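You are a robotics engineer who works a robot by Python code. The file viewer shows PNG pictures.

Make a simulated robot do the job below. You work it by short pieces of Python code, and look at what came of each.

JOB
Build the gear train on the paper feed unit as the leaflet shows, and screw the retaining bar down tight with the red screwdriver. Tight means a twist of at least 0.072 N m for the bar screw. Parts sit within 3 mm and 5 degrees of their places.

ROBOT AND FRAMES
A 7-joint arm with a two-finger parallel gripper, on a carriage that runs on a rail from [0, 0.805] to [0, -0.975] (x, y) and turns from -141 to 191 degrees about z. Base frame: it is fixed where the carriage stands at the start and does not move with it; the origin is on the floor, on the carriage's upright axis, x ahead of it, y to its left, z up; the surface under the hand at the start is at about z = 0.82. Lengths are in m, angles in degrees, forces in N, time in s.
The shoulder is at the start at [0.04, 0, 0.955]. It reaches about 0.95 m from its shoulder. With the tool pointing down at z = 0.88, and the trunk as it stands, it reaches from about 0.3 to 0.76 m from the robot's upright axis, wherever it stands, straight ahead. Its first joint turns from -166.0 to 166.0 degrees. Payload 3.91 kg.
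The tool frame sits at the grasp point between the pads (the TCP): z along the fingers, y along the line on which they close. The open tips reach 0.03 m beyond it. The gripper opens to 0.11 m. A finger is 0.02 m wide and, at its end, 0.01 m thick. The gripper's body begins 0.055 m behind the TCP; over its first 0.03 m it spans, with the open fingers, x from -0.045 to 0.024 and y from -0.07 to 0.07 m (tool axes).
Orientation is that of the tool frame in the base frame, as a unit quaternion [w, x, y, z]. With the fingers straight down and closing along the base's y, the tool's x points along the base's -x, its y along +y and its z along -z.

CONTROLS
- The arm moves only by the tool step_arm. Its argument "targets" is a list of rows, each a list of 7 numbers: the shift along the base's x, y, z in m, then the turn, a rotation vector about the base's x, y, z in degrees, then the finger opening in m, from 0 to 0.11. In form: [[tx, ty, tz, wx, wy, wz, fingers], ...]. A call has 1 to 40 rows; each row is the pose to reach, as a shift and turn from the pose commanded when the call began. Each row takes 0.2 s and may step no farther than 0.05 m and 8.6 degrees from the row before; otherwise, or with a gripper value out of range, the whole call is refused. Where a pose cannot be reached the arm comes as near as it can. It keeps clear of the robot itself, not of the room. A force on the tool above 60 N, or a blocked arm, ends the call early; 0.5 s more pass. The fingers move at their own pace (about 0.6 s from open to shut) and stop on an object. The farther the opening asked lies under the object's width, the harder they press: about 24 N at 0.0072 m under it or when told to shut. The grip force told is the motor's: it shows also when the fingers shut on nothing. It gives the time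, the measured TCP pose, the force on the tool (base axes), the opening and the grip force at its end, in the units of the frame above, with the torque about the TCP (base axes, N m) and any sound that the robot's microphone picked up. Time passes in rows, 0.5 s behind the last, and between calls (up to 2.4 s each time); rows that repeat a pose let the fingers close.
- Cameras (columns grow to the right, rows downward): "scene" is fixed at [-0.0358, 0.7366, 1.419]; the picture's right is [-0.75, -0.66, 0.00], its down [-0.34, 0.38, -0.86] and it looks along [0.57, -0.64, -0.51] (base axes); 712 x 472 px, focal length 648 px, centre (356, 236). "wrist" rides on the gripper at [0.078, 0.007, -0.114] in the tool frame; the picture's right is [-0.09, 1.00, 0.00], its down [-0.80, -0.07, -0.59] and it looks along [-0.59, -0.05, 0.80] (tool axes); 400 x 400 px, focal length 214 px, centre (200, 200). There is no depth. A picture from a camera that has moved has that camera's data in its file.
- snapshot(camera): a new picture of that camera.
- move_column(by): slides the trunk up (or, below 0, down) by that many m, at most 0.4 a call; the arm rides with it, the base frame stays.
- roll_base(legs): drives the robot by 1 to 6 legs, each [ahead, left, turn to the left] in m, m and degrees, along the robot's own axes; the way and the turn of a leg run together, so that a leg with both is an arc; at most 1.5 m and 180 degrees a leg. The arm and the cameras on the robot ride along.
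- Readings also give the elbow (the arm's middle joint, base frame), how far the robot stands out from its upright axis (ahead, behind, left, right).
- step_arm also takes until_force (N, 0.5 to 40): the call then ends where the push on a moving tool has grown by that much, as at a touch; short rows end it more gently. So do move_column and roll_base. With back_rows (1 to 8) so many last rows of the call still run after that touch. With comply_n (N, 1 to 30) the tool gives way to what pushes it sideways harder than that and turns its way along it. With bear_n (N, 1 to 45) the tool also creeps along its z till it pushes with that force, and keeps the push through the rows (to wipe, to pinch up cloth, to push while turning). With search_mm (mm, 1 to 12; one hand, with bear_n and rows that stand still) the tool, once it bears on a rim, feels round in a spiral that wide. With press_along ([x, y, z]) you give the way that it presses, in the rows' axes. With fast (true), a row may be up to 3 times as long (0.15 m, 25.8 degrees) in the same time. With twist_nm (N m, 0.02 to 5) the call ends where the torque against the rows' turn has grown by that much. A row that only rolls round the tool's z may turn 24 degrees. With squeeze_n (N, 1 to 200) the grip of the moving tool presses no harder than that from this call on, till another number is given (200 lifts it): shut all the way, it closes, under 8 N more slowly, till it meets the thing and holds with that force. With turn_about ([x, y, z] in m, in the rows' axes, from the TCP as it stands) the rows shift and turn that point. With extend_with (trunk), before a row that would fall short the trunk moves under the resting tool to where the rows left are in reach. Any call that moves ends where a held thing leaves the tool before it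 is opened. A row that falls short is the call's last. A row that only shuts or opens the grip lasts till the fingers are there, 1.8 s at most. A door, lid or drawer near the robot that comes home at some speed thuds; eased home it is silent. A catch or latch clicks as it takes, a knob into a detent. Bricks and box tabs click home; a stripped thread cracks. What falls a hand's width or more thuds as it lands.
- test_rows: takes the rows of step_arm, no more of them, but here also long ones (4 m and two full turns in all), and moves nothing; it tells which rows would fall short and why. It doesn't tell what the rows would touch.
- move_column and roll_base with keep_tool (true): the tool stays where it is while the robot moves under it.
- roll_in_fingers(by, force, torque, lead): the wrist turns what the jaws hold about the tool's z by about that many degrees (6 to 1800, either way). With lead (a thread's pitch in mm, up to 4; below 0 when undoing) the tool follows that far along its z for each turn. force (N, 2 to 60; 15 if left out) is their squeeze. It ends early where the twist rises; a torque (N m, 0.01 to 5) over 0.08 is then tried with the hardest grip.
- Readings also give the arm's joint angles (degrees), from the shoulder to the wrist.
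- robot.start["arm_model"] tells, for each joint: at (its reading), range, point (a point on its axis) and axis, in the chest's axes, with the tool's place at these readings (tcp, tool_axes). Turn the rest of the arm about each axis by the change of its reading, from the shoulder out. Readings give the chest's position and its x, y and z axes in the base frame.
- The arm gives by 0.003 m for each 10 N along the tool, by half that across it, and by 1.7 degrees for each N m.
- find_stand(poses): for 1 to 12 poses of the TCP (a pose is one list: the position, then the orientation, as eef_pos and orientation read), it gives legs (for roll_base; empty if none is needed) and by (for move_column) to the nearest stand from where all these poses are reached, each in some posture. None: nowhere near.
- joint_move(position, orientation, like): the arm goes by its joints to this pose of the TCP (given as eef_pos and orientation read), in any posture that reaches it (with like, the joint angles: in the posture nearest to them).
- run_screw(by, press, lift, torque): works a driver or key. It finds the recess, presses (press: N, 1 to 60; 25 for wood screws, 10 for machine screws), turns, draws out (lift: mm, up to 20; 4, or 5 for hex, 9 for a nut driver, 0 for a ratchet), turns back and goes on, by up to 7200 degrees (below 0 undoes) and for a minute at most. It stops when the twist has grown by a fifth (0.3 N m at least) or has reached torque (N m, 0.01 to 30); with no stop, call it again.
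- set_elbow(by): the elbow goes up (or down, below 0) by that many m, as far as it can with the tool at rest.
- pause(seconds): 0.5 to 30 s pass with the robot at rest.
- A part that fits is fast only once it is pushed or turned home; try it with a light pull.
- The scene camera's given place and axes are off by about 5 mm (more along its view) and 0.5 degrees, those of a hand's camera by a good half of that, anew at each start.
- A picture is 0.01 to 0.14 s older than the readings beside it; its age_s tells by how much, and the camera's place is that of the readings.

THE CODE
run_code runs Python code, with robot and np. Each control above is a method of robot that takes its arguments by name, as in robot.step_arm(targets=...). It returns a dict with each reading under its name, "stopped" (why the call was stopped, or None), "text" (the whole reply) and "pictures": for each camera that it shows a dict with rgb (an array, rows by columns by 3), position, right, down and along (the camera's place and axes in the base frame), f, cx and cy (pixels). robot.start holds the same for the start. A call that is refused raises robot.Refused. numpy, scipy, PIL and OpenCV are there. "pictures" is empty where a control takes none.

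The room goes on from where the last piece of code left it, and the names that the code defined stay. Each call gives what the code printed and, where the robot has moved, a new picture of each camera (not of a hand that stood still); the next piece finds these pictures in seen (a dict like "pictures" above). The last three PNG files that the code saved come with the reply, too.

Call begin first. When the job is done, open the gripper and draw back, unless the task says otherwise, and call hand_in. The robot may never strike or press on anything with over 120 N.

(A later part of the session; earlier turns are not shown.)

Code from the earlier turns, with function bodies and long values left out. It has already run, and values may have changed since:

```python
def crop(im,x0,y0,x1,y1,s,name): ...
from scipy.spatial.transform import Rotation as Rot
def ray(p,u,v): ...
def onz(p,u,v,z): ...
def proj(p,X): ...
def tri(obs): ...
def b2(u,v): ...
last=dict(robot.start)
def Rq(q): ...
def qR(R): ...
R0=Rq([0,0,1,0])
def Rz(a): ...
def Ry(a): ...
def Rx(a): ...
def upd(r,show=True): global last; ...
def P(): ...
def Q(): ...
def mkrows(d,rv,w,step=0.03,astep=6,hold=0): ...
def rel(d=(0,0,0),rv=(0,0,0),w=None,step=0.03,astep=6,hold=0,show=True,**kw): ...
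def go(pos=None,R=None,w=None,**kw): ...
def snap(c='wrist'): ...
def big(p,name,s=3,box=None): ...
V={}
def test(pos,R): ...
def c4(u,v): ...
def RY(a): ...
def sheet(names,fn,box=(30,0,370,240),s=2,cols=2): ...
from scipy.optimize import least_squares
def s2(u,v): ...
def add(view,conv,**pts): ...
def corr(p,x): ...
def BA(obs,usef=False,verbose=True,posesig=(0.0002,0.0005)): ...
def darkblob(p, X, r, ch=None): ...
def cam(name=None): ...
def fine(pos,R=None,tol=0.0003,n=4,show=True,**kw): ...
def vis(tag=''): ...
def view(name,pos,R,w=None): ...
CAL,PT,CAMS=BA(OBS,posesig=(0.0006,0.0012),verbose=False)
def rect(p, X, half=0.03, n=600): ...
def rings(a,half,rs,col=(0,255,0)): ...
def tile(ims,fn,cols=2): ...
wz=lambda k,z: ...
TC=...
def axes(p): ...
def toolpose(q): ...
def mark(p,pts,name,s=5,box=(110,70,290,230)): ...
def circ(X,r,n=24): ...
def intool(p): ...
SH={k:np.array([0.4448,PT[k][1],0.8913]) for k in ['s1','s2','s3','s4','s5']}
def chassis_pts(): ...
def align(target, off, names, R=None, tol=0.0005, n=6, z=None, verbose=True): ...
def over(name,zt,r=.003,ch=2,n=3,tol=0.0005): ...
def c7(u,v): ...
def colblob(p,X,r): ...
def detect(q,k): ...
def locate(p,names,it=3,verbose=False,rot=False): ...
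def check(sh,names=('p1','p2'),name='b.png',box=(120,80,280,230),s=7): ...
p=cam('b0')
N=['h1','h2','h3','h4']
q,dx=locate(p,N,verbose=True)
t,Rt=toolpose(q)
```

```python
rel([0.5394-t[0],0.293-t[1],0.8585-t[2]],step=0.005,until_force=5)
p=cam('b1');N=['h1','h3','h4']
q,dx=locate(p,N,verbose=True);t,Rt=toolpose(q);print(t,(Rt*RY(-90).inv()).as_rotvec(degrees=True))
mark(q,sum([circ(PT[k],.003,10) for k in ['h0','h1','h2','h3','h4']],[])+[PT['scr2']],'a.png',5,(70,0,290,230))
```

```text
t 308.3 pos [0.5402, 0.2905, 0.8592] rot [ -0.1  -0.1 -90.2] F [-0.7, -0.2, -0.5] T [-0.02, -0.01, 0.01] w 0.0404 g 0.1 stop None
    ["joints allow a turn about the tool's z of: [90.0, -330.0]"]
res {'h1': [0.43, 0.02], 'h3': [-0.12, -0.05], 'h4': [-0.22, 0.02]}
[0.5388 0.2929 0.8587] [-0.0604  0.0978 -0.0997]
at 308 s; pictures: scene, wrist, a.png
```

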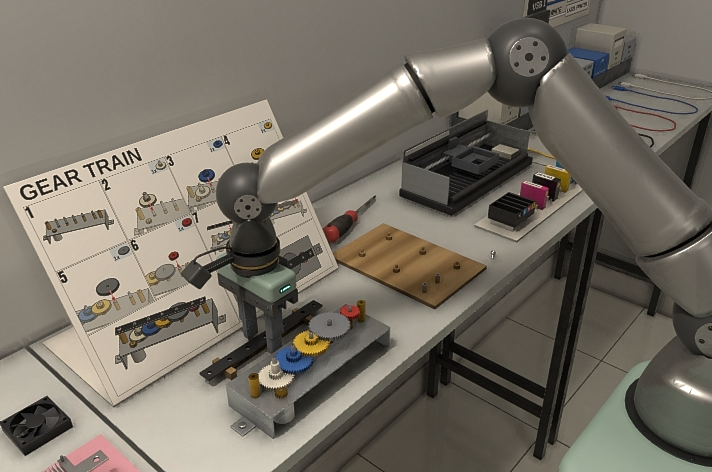

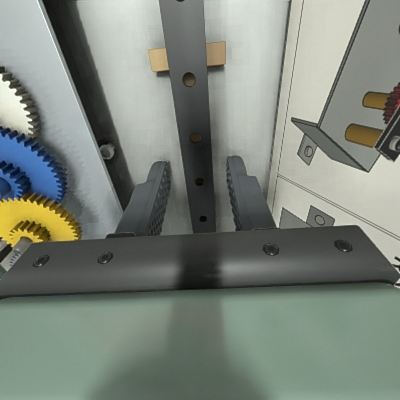

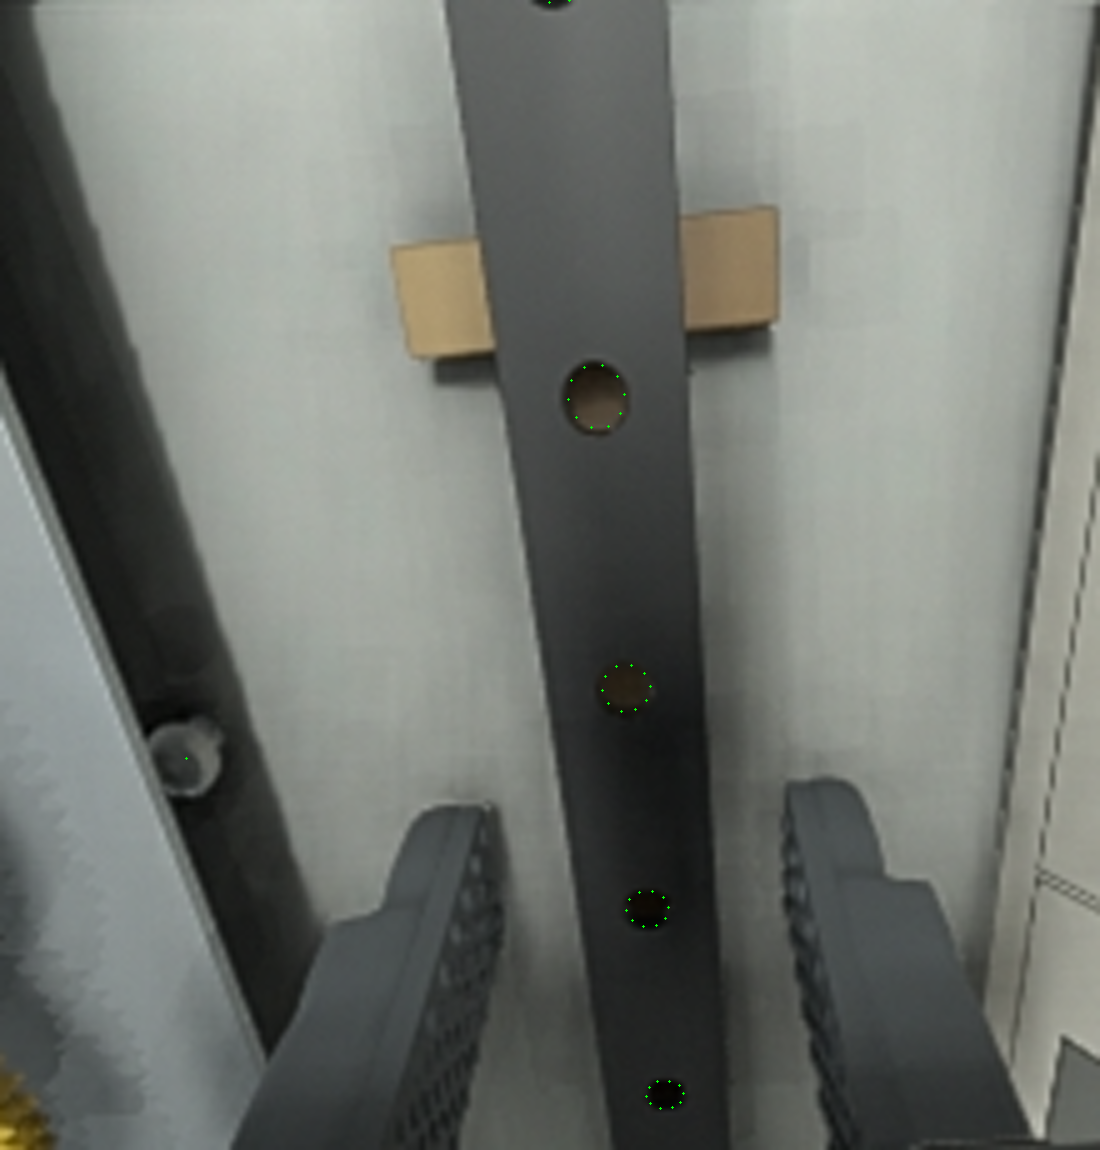

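```python
Qb1=q
rel([0.0006,0,0],w=0.027,hold=1,show=False)
rel(w=0.0,hold=2)
rel([0,0,0.015],step=0.003)
rel([0,0,0.075],step=0.015)
p=cam('hbar');q=intool(p)
zb=t[2]-0.8345
Hh={}
for k in ['h1','h2','h3','h4']:
    X=Rt.inv().apply(PT[k]-t);X[2]=zb
    uv,X2=colblob(q,X,.0034);Hh[k]=X2;print(k,X,X2)
mark(q,sum([circ(Hh[k],.0034,12) for k in Hh],[]),'a.png',5,(110,0,290,240))
```

```text
t 310.1 pos [0.5397, 0.2928, 0.8592] rot [  0.1   0.  -89.5] F [0.4, -0.1, 0.3] T [0.0, -0.02, 0.03] w 0.0194 g 24.0 stop None
    ['mean force: [0.3, 0.13, 0.29]', "joints allow a turn about the tool's z of: [90.0, -330.0]"]
t 311.5 pos [0.5419, 0.2915, 0.8741] rot [  0.    0.  -89.5] F [-0.5, 0.3, -0.8] T [-0.03, -0.01, -0.02] w 0.0194 g 24.6 stop None
    ["joints allow a turn about the tool's z of: [90.0, -330.0]"]
t 313.0 pos [0.54, 0.2926, 0.9495] rot [ -0.1   0.  -89.5] F [0.2, 0.4, -0.6] T [0.03, 0.07, 0.0] w 0.0194 g 24.5 stop None
    ["joints allow a turn about the tool's z of: [40.0, -330.0]"]
h1 [0.0587 0.0015 0.0242] [0.0564 0.0014 0.0242]
h2 [0.0266 0.0015 0.0242] [0.0258 0.0009 0.0242]
h3 [-0.0057  0.0014  0.0242] [-0.0056  0.0003  0.0242]
h4 [-0.0407  0.0012  0.0242] [-0.0409  0.0003  0.0242]
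at 313 s; pictures: scene, wrist, a.png
```

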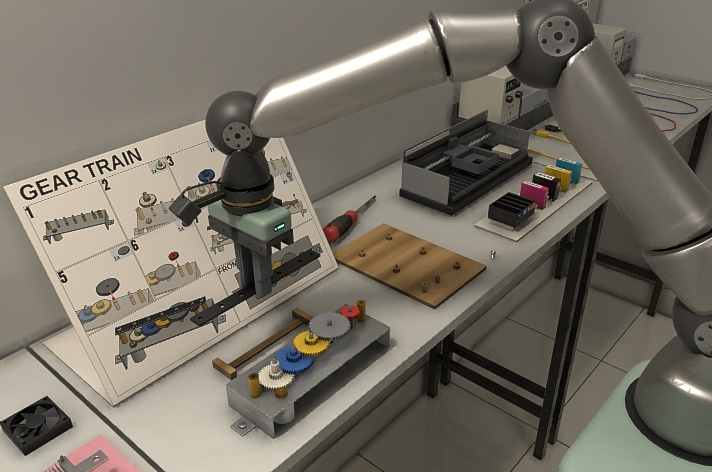

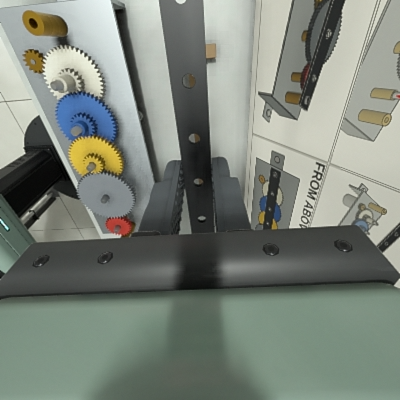

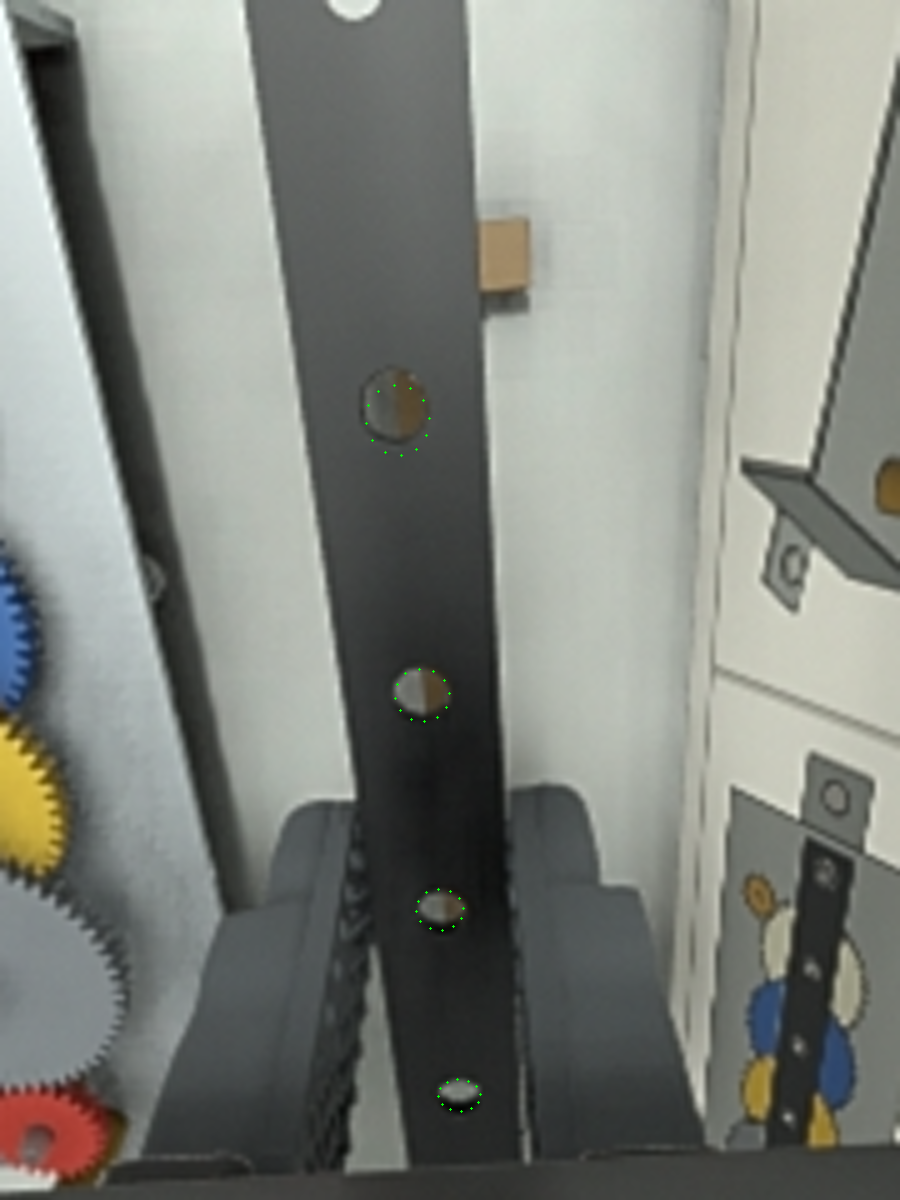

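```python
def c5(u,v,x0=110,y0=0): return np.array([x0+(u+.5)/5-.5,y0+(v+.5)/5-.5])
hob={'h1':c5(395,404),'h2':c5(422,693),'h3':c5(442,909),'h4':c5(459,1094)}
ys={'h0':.3855,'h1':.3516,'h2':.3194,'h3':.2873,'h4':.2522,'h5':.2122,'h6':.1881}
def barpts(x):
    R=Rot.from_euler('zy',[x[3],x[4]])
    return {k:x[:3]+R.apply([ys[k]-.2873,0,0]) for k in ys}
def f(x):
    B=barpts(x);return np.r_[np.concatenate([proj(TC,B[k])-hob[k] for k in hob])/0.25,(x[2]-0.0245)/0.001,x[4]/0.01]
s=least_squares(f,[-0.0057,0.0005,0.0242,0,0],x_scale=1e-3);xb=s.x;print(xb[:3],np.degrees(xb[3:]),s.fun.round(1));BAR=barpts(xb);print(BAR)
mark(q,sum([circ(BAR[k],.0034,12)+[BAR[k]+[0,.01,0],BAR[k]-[0,.01,0]] for k in BAR],[]),'b.png',5,(110,0,290,240))
go([0.444,0.293,0.95],RY(-90),show=False)
go([0.444,0.293,0.928],RY(-90),step=0.008)
p=cam('ib')
mark(p,chassis_pts(),'a.png',5,(110,0,330,240))
```

```text
[-0.0064  0.0006  0.0253] [ 0.5697 -0.0263] [ 0.  -0.2 -0.1 -0.2  0.   0.8  0.  -0.3  0.8 -0. ]
{'h0': array([0.0918, 0.0016, 0.0254]), 'h1': array([0.0579, 0.0012, 0.0254]), 'h2': array([0.0257, 0.0009, 0.0253]), 'h3': array([-0.0064,  0.0006,  0.0253]), 'h4': array([-0.0415,  0.0002,  0.0253]), 'h5': array([-0.0815, -0.0002,  0.0253]), 'h6': array([-0.1056, -0.0004,  0.0253])}
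t 315.2 pos [0.4436, 0.2915, 0.9293] rot [ -0.1   0.  -90. ] F [0.6, -0.3, 0.2] T [0.02, -0.01, -0.03] w 0.0194 g 23.8 stop None
    ["joints allow a turn about the tool's z of: [40.0, -350.0]"]
at 315 s; pictures: scene, wrist, b.png, a.png
```

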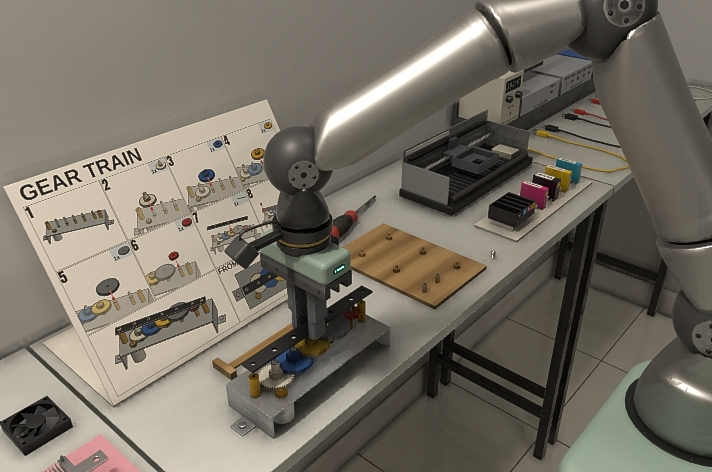

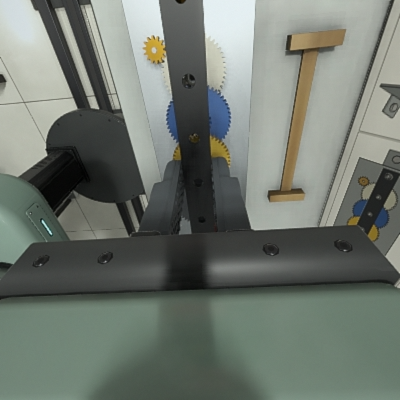

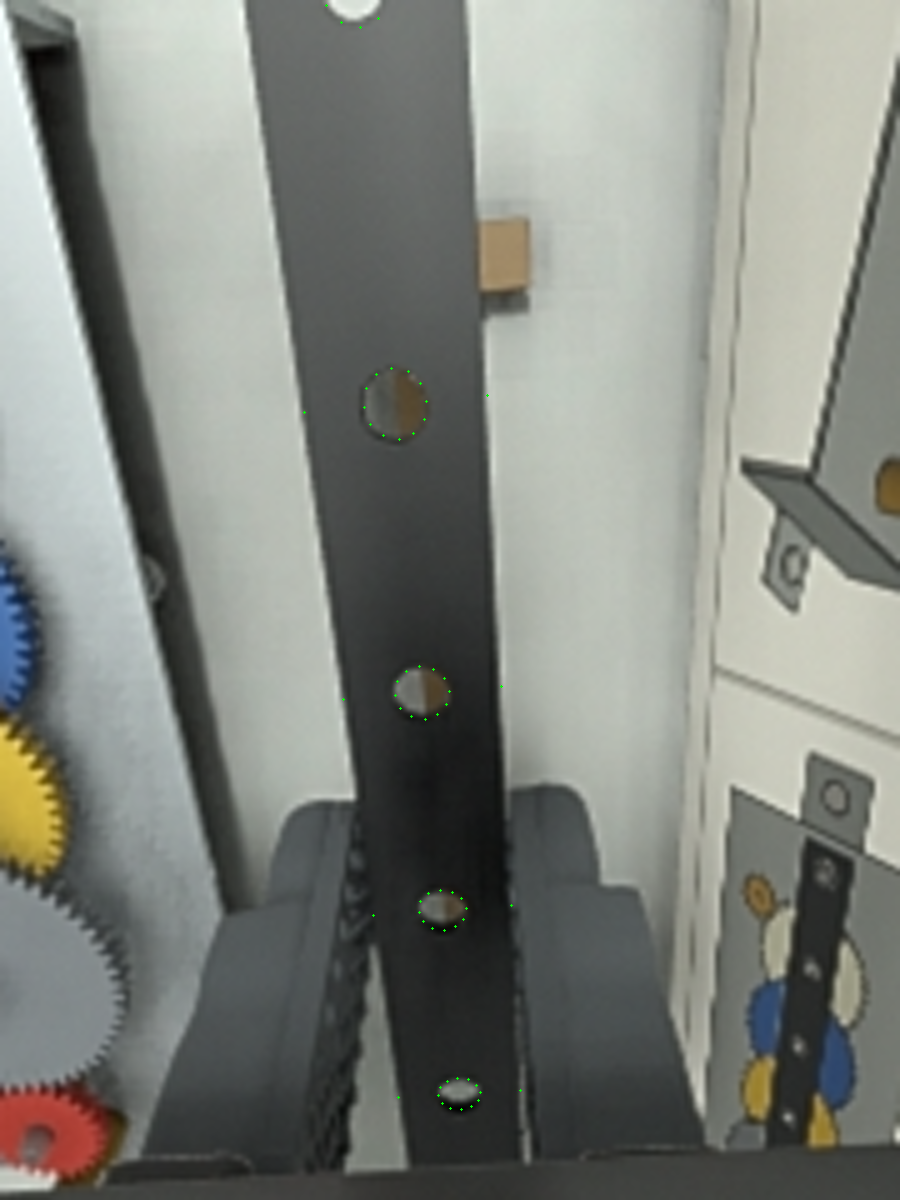

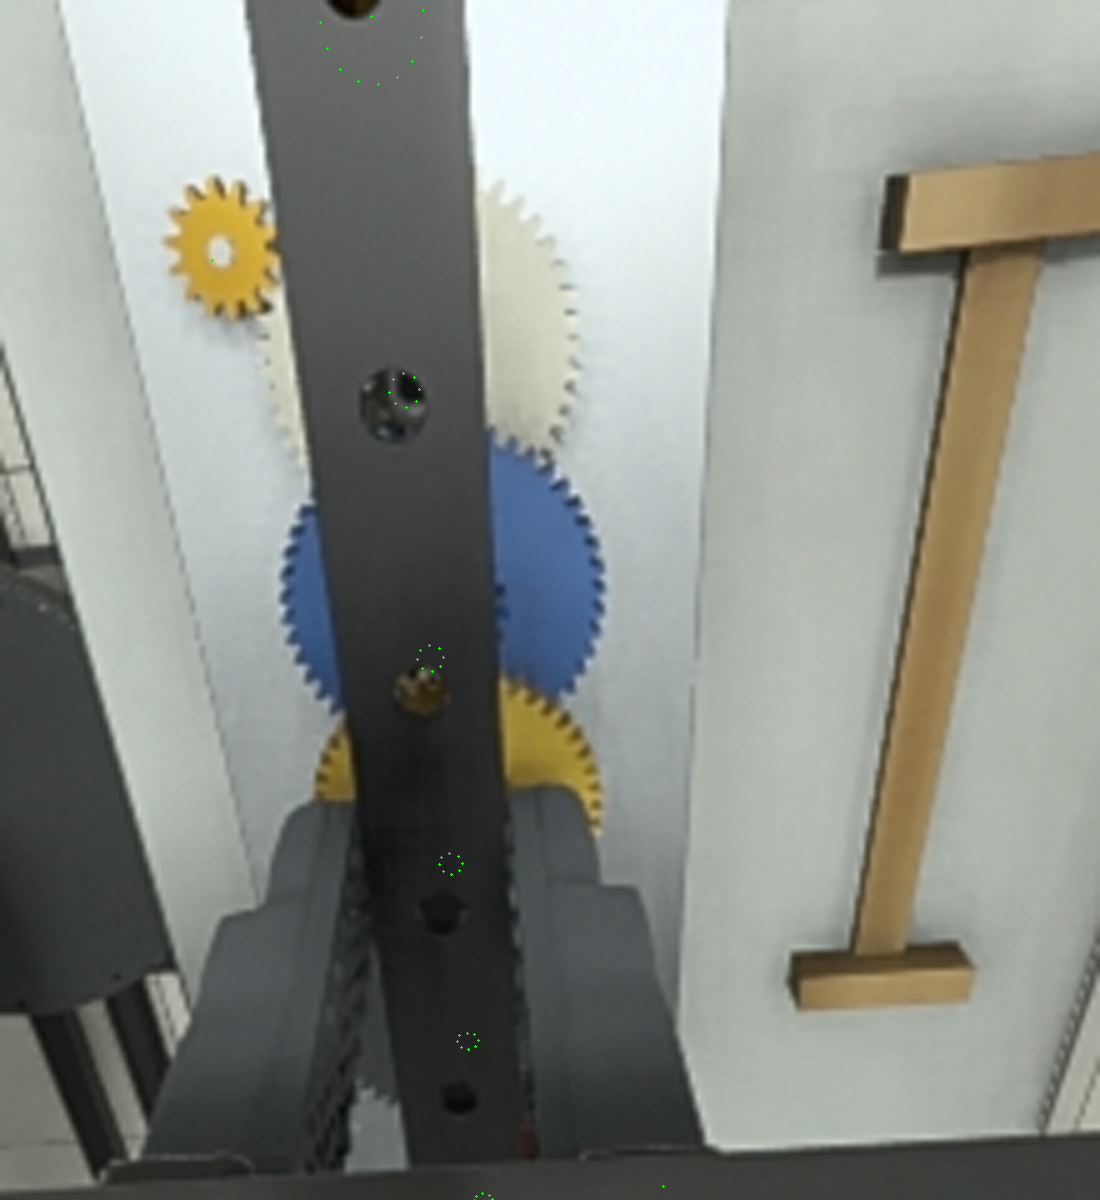

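```python
from scipy.ndimage import map_coordinates
def edge_at(q,X,n,half=0.003):
    s=np.linspace(-half,half,61);uv=np.array([proj(q,np.array(X)+k*np.array(n)) for k in s])
    im=q['rgb'].astype(float)
    a=np.array([map_coordinates(im[...,c],[uv[:,1],uv[:,0]],order=3) for c in range(3)])
    g=np.linalg.norm(np.gradient(a,axis=1),axis=0);w=np.clip(g-0.6*g.max(),0,None);k=(w*s).sum()/w.sum()
    return proj(q,np.array(X)+k*np.array(n)),g.max()
def locate2(p,ysamp,pts=('pin',),verbose=True):
    x=np.zeros(6)
    def mk(x):
        z=dict(p);z['position']=p['position']+x[:3]
        M=Rot.from_rotvec(x[3:]).as_matrix()@axes(p);z['right'],z['down'],z['along']=M.T
        return z
    for it in range(3):
        q=mk(x);z=dict(q);z['rgb']=255-q['rgb']
        uv={k:(darkblob(z,PT[k],.0016,2)[0] if k=='pin' else detect(q,k)) for k in pts}
        E=[(xe,edge_at(q,[xe,y,0.8545],[1,0,0])[0]) for xe,yy in ysamp for y in yy]
        def f(x):
            z=mk(x)
            r=np.concatenate([proj(z,PT[k])-uv[k] for k in pts])/0.2
            e=np.array([onz(z,*u,0.8545)[0]-xe for xe,u in E])/0.0004
            return np.r_[r,e,x[:3]/0.0008,x[3:]/0.0012]
        s=least_squares(f,x,x_scale=1e-3,loss='soft_l1');x=s.x
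    if verbose: print('res',s.fun[:-6].round(1),(x[:3]*1000).round(1),np.degrees(x[3:]).round(2))
    return mk(x)
YS=[(0.4031,np.linspace(0.31,0.38,5)),(0.4865,np.linspace(0.27,0.38,6))]
Rb=RY(-89.55)
def barerr(q):
    t,Rt=toolpose(q)
    E={k:(SH[s]-(t+Rt.apply(BAR[k]))) for k,s in zip(['h1','h2','h3','h4','h5'],['s1','s2','s3','s4','s5'])}
    print('tcp',t,{k:(v*1000).round(1).tolist() for k,v in E.items()})
    return t,Rt,E
for i in range(5):
    p=cam();q=locate2(p,YS);t,Rt,E=barerr(q)
    e=np.mean(list(E.values()),0);e[2]=0.9235-t[2]
    rv=(Rb*Rt.inv()).as_rotvec(degrees=True)
    if np.abs(e[:2]).max()<0.0005 and abs(e[2])<0.001 and abs(rv[2])<0.25: break
    if i<4: rel(e*0.9,rv if np.linalg.norm(rv)>0.25 else (0,0,0),show=False)
mark(q,chassis_pts(),'a.png',5,(110,0,330,240))
```

```text
res [ 0.2  0.1 -1.7 -0.5  0.3  0.6  0.5  1.5  1.1 -1.5 -0.3  0.3  0.3] [-1.3 -0.8 -0.7] [-0.01  0.02 -0.  ]
tcp [0.442  0.2933 0.9303] {'h1': [1.7, 0.4, -13.6], 'h2': [2.1, 0.4, -13.6], 'h3': [2.4, 0.4, -13.6], 'h4': [2.8, 0.4, -13.7], 'h5': [3.2, 0.4, -13.7]}
res [ 0.   0.  -2.4 -0.1  1.   0.2  0.7  0.9 -0.3  0.4 -1.2 -0.7  0.5] [-0.7 -0.3  0.2] [-0.    0.01  0.  ]
tcp [0.4451 0.2937 0.9246] {'h1': [-0.9, 0.1, -7.9], 'h2': [-0.8, 0.1, -7.9], 'h3': [-0.8, 0.1, -8.0], 'h4': [-0.7, 0.1, -8.1], 'h5': [-0.7, 0.1, -8.2]}
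res [-0.1  0.1 -2.2  0.1 -0.   0.1  0.3  0.3  1.  -0.2 -0.7  0.1  0.2] [-1.3 -0.3 -0.3] [-0.    0.01  0.  ]
tcp [0.4451 0.2935 0.9237] {'h1': [-0.9, 0.2, -6.9], 'h2': [-0.8, 0.2, -7.0], 'h3': [-0.7, 0.2, -7.0], 'h4': [-0.6, 0.2, -7.1], 'h5': [-0.5, 0.2, -7.2]}
res [ 0.2  0.1 -1.3  0.7 -0.   0.7 -0.1  1.3  0.4  0.5 -0.8  0.2 -0.3] [-1.5 -0.8 -0.5] [-0.01  0.02 -0.02]
tcp [0.4436 0.2936 0.9237] {'h1': [0.6, 0.1, -6.9], 'h2': [0.6, 0.1, -7.0], 'h3': [0.7, 0.1, -7.0], 'h4': [0.7, 0.1, -7.1], 'h5': [0.8, 0.1, -7.1]}
res [ 0.2  0.1 -1.4  0.6 -0.   0.7 -0.2  1.3  0.4  0.2 -0.2  0.1 -0.4] [-1.4 -0.8 -0.5] [-0.01  0.02 -0.02]
tcp [0.4436 0.2937 0.9236] {'h1': [0.6, 0.0, -6.9], 'h2': [0.7, 0.0, -6.9], 'h3': [0.7, 0.0, -7.0], 'h4': [0.8, 0.0, -7.0], 'h5': [0.8, 0.0, -7.1]}
at 317 s; pictures: scene, wrist, a.png
```

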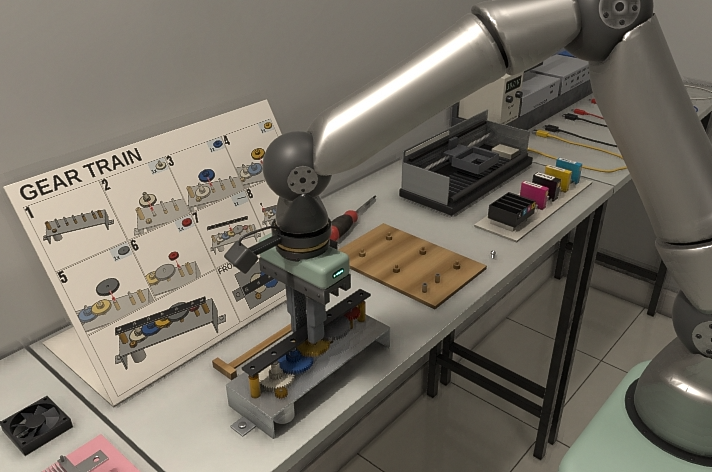

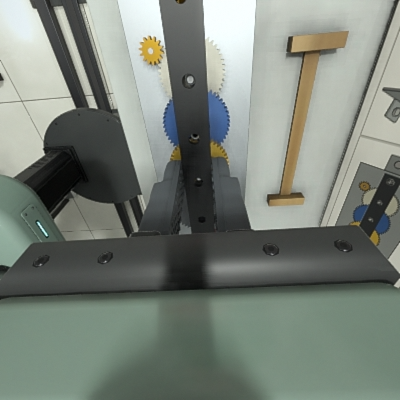

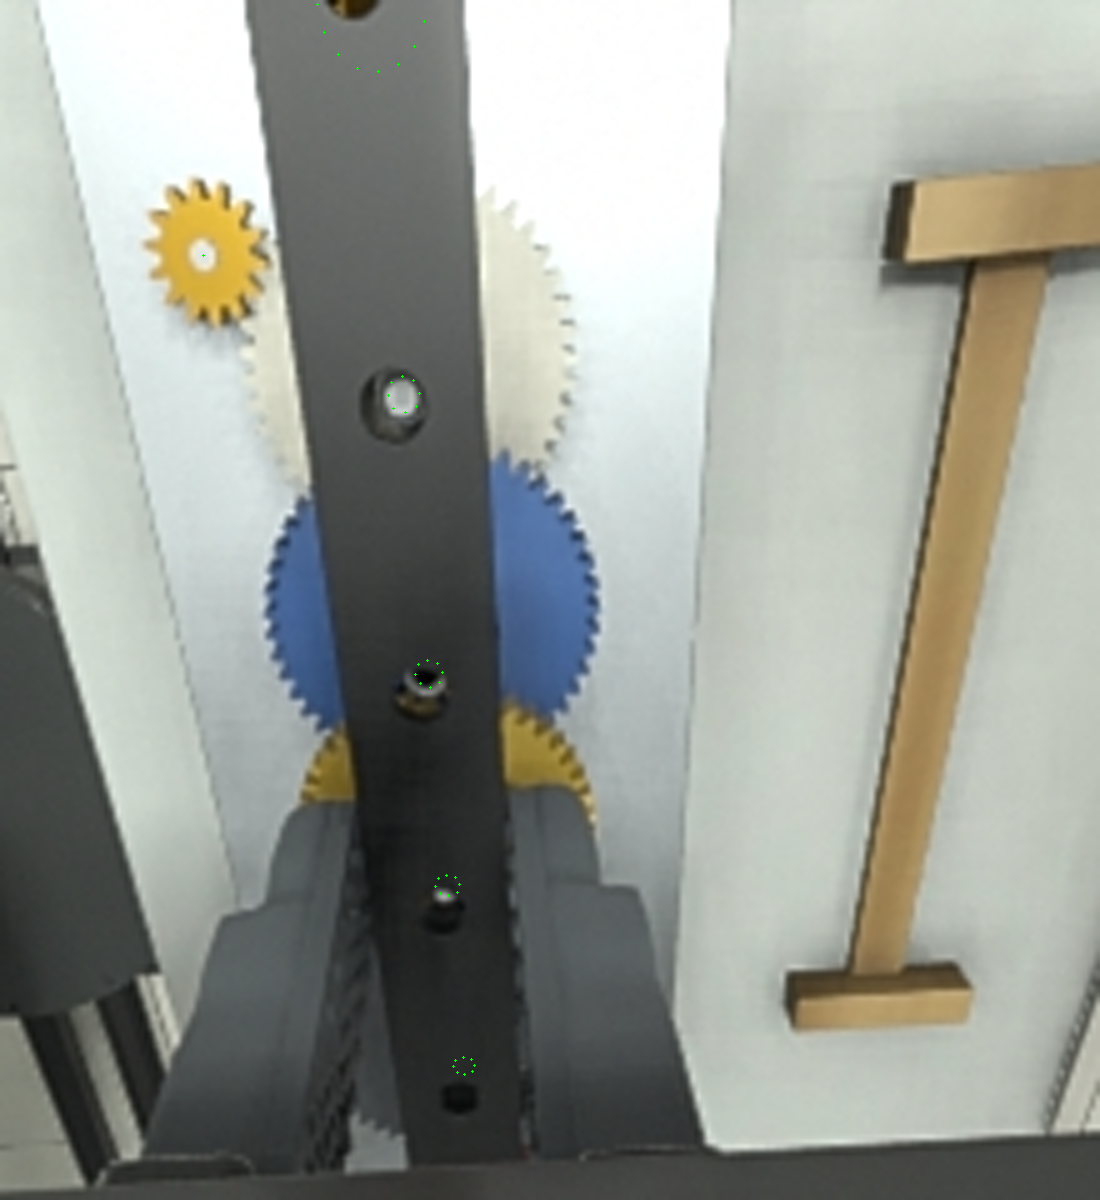

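```python
rel([0,0,-0.013],step=0.001,until_force=5,hold=2)
p=cam();q=locate2(p,YS);t,Rt,E=barerr(q)
mark(q,chassis_pts(),'a.png',5,(110,0,330,240))
big(snap('scene'),'c.png',7,(230,280,400,420))
```

```text
t 319.2 pos [0.4449, 0.2938, 0.9194] rot [ -0.1   0.  -89.7] F [-0.4, -0.6, 0.0] T [-0.03, 0.05, 0.0] w 0.0194 g 23.8 stop stopped in row 8: the force on the tool changed by as much as was asked; the commanded pose now lies on the row's line, as far along as the tool got
    ["joints allow a turn about the tool's z of: [40.0, -350.0]", "stopped in row 8: the force on the tool changed by as much as was asked; the commanded pose now lies on the row's line, as far along as the tool got"]
res [-0.1 -0.1 -1.7  0.7  0.6  0.2 -0.1  0.9  0.2 -0.3 -0.5 -0.5  0.2] [-1.2  1.2  0.3] [ 0.02  0.02 -0.01]
tcp [0.4443 0.2944 0.9186] {'h1': [-0.1, -0.6, -1.8], 'h2': [-0.0, -0.6, -1.9], 'h3': [0.0, -0.6, -1.9], 'h4': [0.0, -0.6, -2.0], 'h5': [0.1, -0.7, -2.1]}
at 319 s; pictures: scene, wrist, a.png, c.png
```

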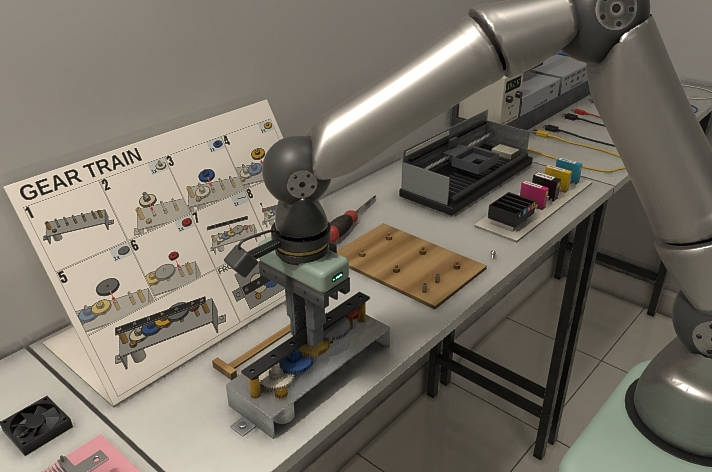

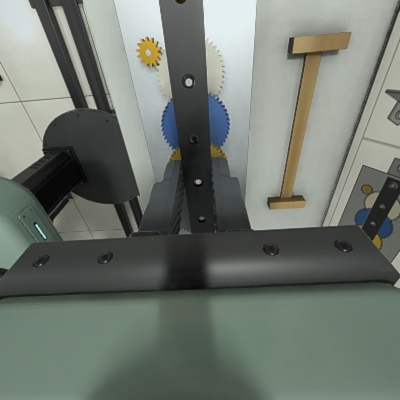

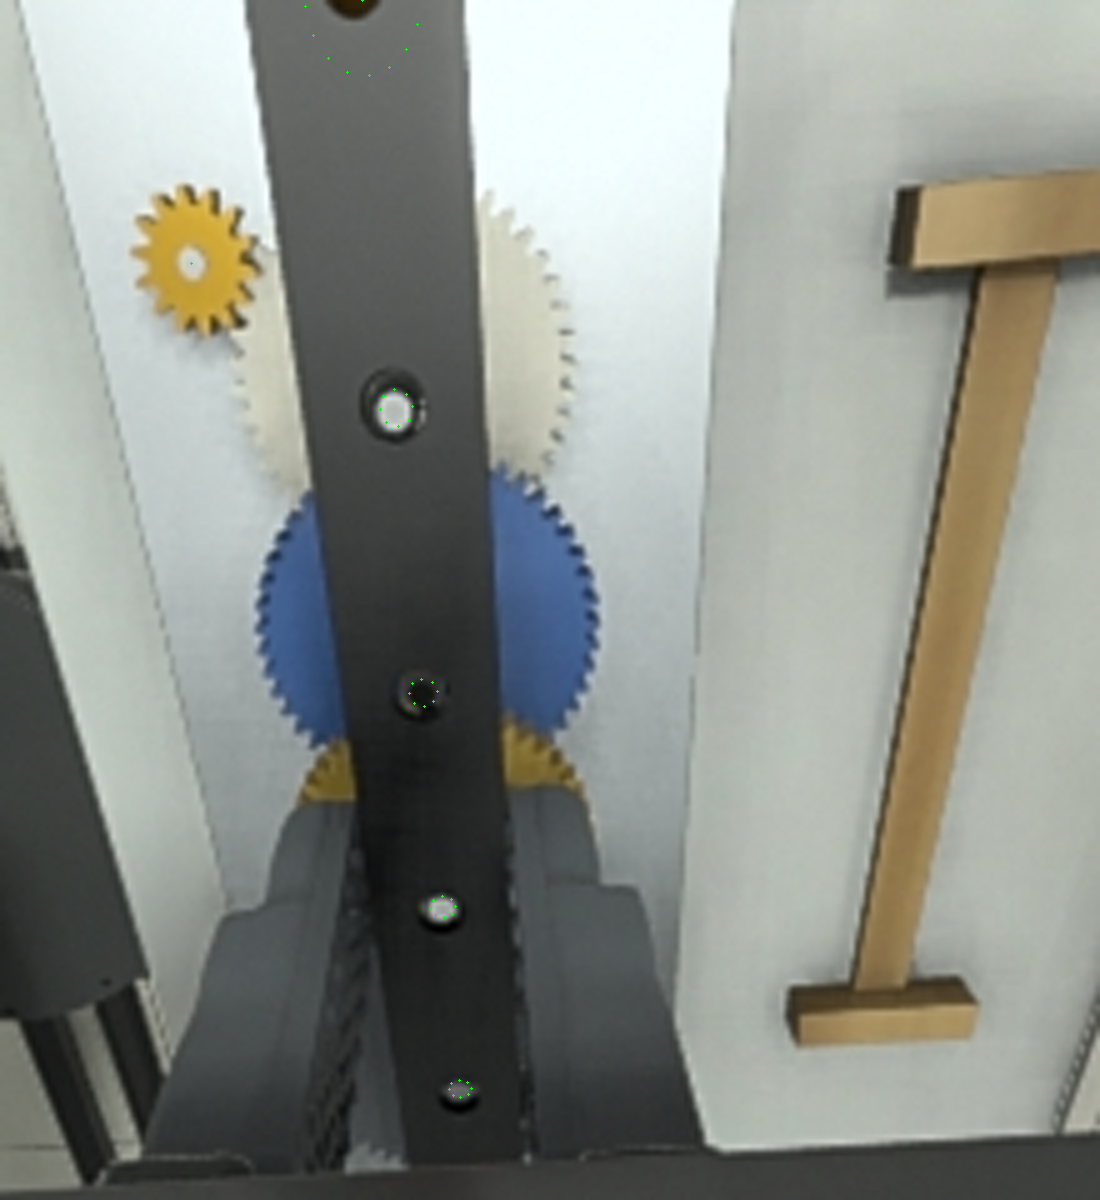

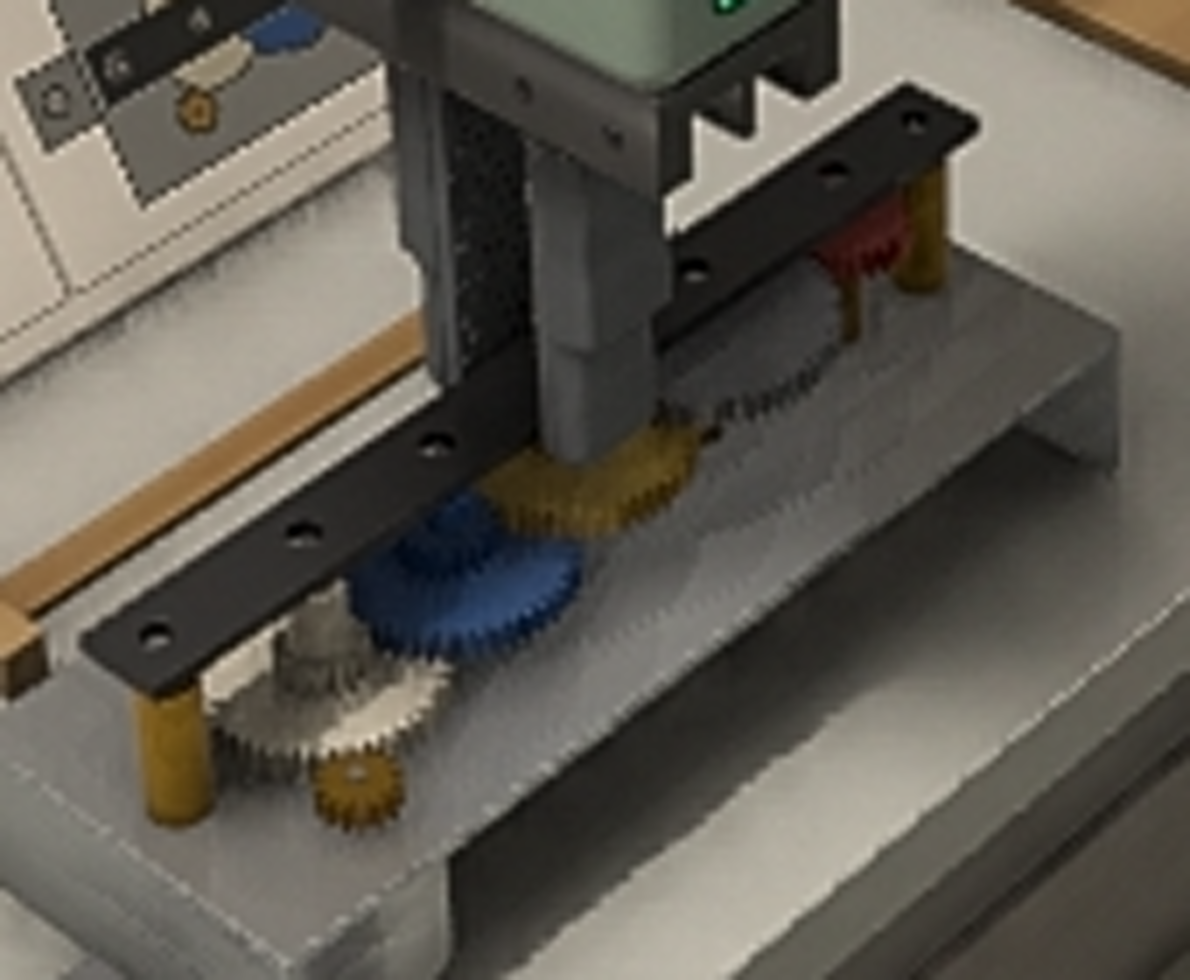

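```python
rel([0,-0.0009,-0.001],show=True)
rel([0,0,-0.007],step=0.001,until_force=6,hold=2)
p=cam();q=locate2(p,YS);t,Rt,E=barerr(q)
mark(q,chassis_pts(),'a.png',5,(110,0,330,240))
big(snap('scene'),'c.png',7,(230,280,400,420))
```

```text
t 319.8 pos [0.4455, 0.2926, 0.917] rot [  0.    0.1 -89.7] F [0.8, 0.7, -0.4] T [-0.01, -0.04, -0.05] w 0.0194 g 23.9 stop None
    ["joints allow a turn about the tool's z of: [40.0, -350.0]"]
t 321.7 pos [0.4444, 0.2913, 0.913] rot [  0.    0.  -89.7] F [-0.5, 0.2, 5.2] T [0.01, -0.03, 0.0] w 0.0194 g 23.9 stop None
    ['mean force: [0.12, -0.75, 3.89]', "joints allow a turn about the tool's z of: [40.0, -350.0]"]
res [-0.5  0.  -2.  -1.2 -0.1  0.   0.5  1.2  0.2 -0.6 -0.9  0.2  0.5] [-1.4  0.2 -0.4] [0.01 0.01 0.01]
tcp [0.4437 0.2938 0.913 ] {'h1': [0.5, -0.0, 3.8], 'h2': [0.6, -0.0, 3.7], 'h3': [0.7, -0.0, 3.7], 'h4': [0.8, -0.0, 3.6], 'h5': [0.9, -0.0, 3.5]}
at 322 s; pictures: scene, wrist, a.png, c.png
```

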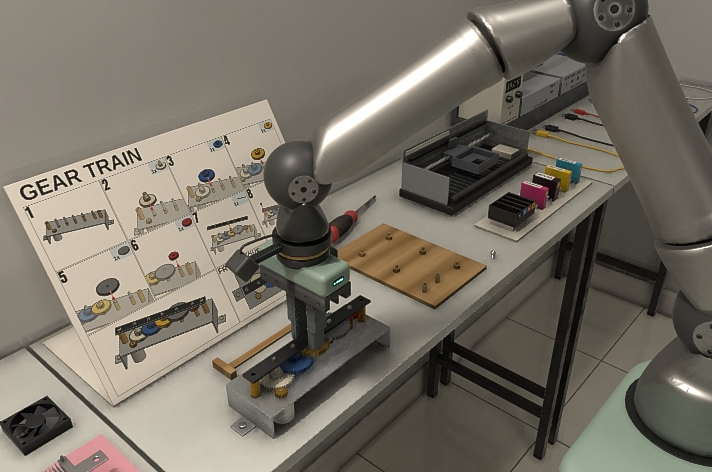

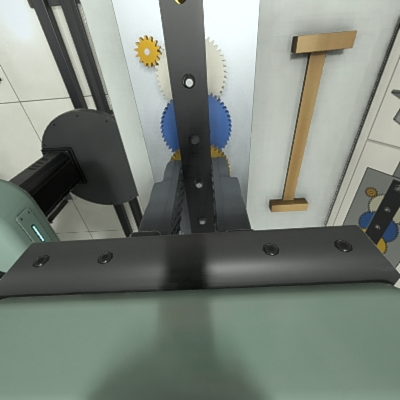

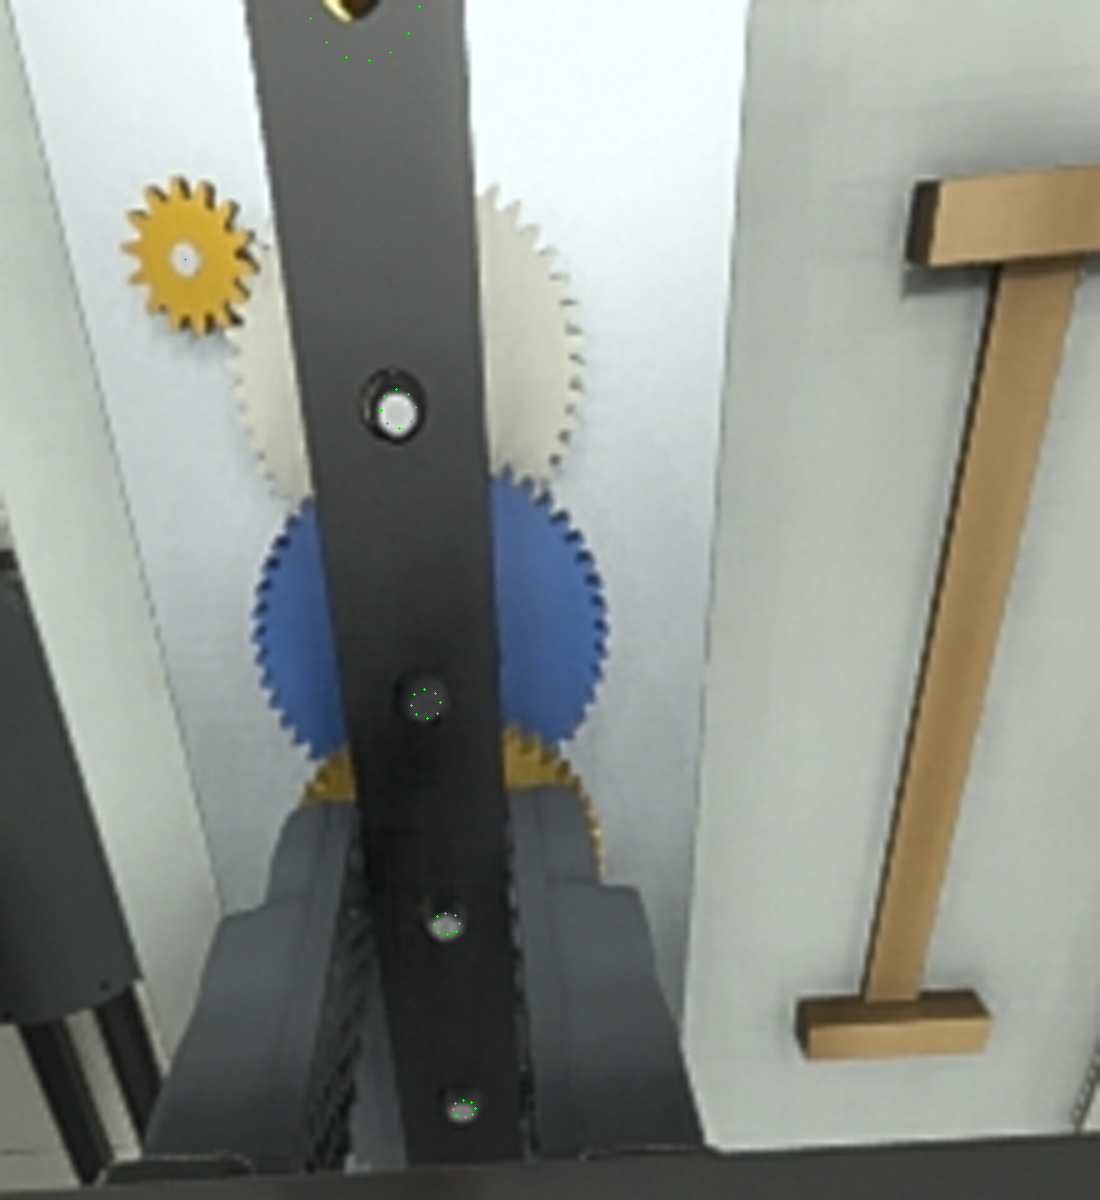

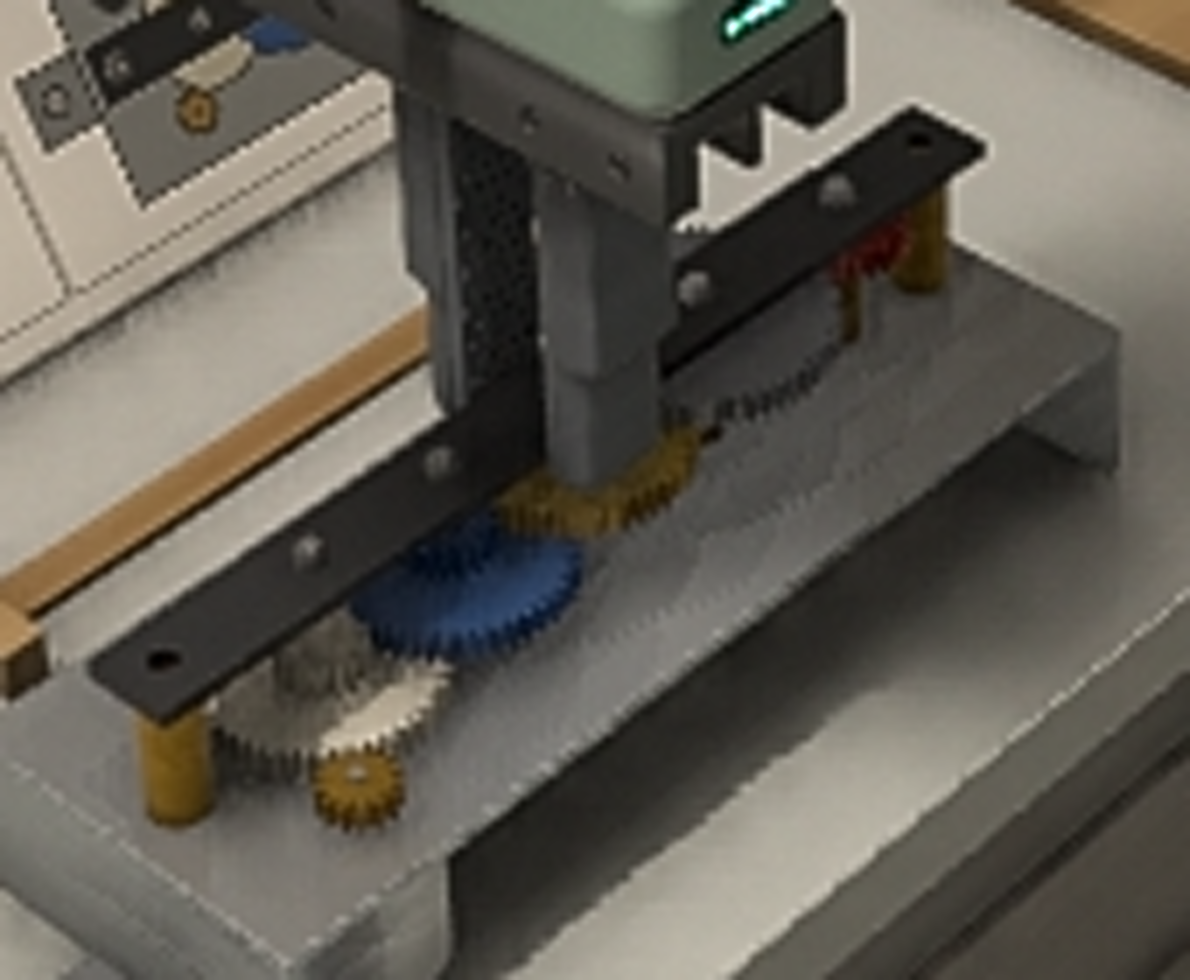

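```python
rel([0.0007,0,0.0008],show=True)
p=cam();q=locate2(p,YS);t,Rt,E=barerr(q)
rel(w=0.034,hold=2)
rel([0,0,0.02],step=0.007,show=False)
view('n1',[0.436,0.312,0.93],RY(-90),w=0.06)
view('n2',[0.436,0.114,0.93],RY(-90))
tile([mark(corr(V['n1'],CAL),[],None,8,(160,5,240,95)),mark(corr(V['n2'],CAL),[],None,8,(160,5,240,95))],'a.png')
```

```text
t 322.0 pos [0.4444, 0.2913, 0.913] rot [ -0.1   0.  -89.7] F [-1.2, -1.2, 2.2] T [0.0, -0.03, -0.01] w 0.0194 g 24.2 stop None
    ["joints allow a turn about the tool's z of: [40.0, -350.0]"]
res [-0.4  0.  -2.  -0.7 -0.2 -0.   0.4  1.2  0.1 -0.6 -0.9  0.3  0.5] [-1.4  0.2 -0.3] [0.01 0.01 0.01]
tcp [0.4437 0.2938 0.913 ] {'h1': [0.4, -0.0, 3.7], 'h2': [0.5, -0.0, 3.6], 'h3': [0.6, -0.1, 3.6], 'h4': [0.7, -0.1, 3.5], 'h5': [0.9, -0.1, 3.5]}
t 323.0 pos [0.4449, 0.2917, 0.9128] rot [ -0.1   0.  -89.7] F [0.0, -0.7, -0.2] T [-0.01, 0.02, -0.03] w 0.0342 g 0.1 stop None
    ['mean force: [0.0, 0.11, 0.82]', "joints allow a turn about the tool's z of: [40.0, -350.0]"]
n1 [0.4352 0.3111 0.9303] None
n2 [0.4349 0.1138 0.929 ] None
at 327 s; pictures: scene, wrist, a.png
```

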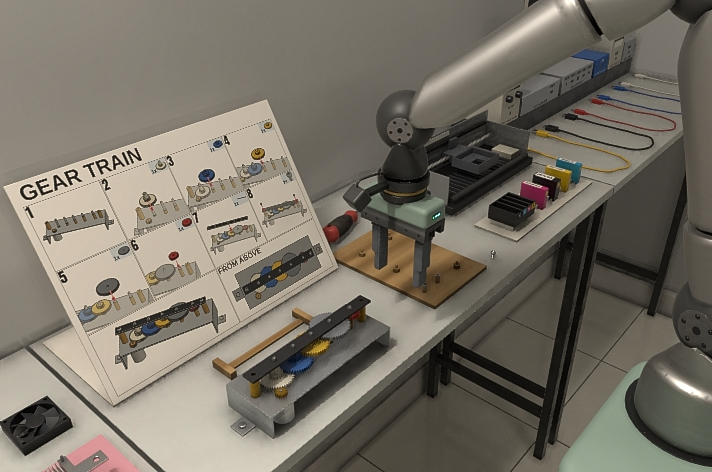

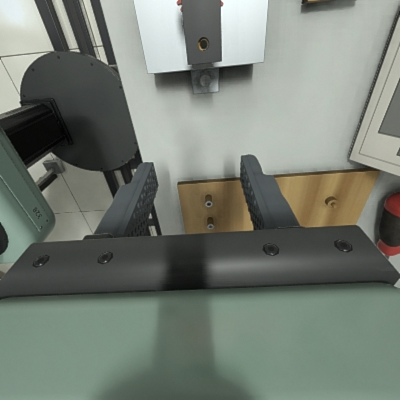

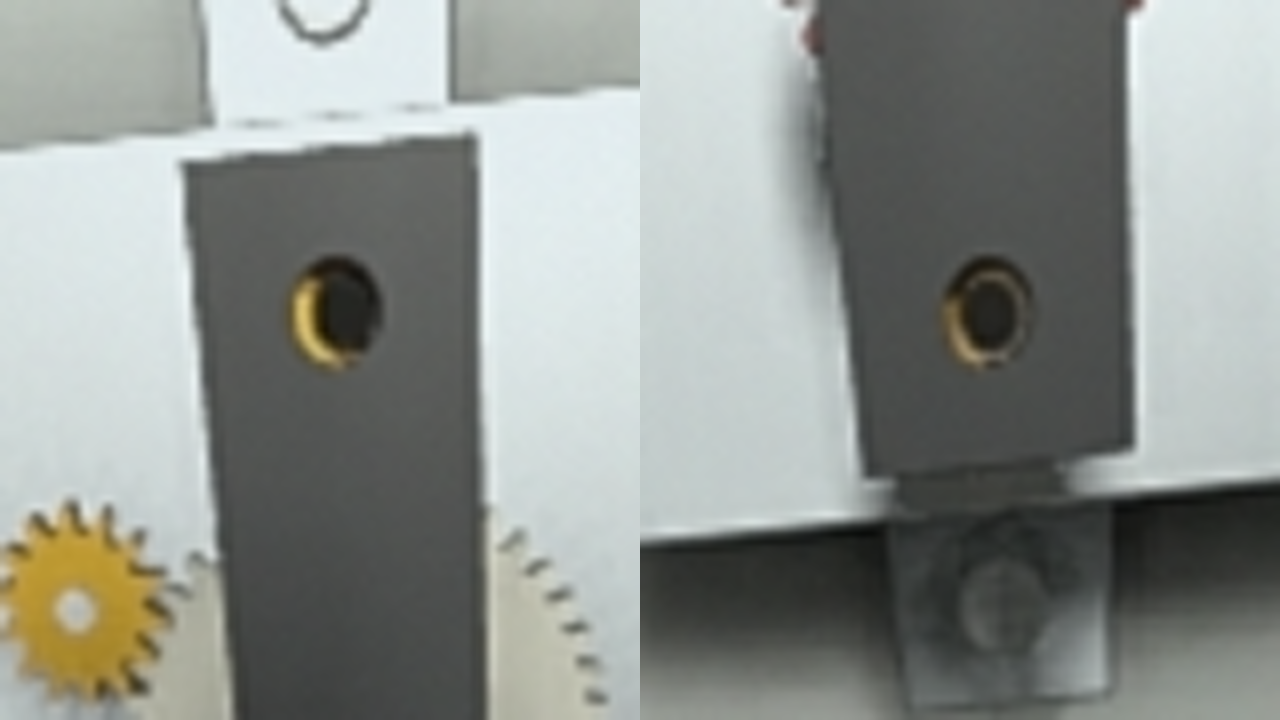

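```python
go([0.42,-0.05,0.94],RY(0),w=0.06,show=False)
view('s0',[0.40,-0.127,0.872],Ry(-20)*R0)
print(last['joint angles'])
view('s1v',[0.405,-0.127,0.868],Ry(-35)*R0)
view('s2v',[0.43,-0.127,0.875],RY(0))
ims=[]
for n in ['s0','s1v','s2v']:
    pc=corr(V[n],CAL);u,v=proj(pc,PT['scr1']-[0,0,0.005]).round().astype(int)
    ims.append(mark(pc,[PT['scr1'],[*PT['scr1'][:2],0.8195]],None,11,(u-20,v-20,u+20,v+20)))
    print(n,u-20,v-20)
tile(ims,'a.png',3)
```

```text
s0 [ 0.4002 -0.1307  0.8718] None
[70.0, 7.2, 48.3, 138.1, 8.0, 18.6, -30.4]
s1v [ 0.4044 -0.1263  0.8701] None
s2v [ 0.429  -0.1243  0.8758] None
s0 181 139
s1v 173 125
s2v 172 123
at 335 s; pictures: scene, wrist, a.png
```

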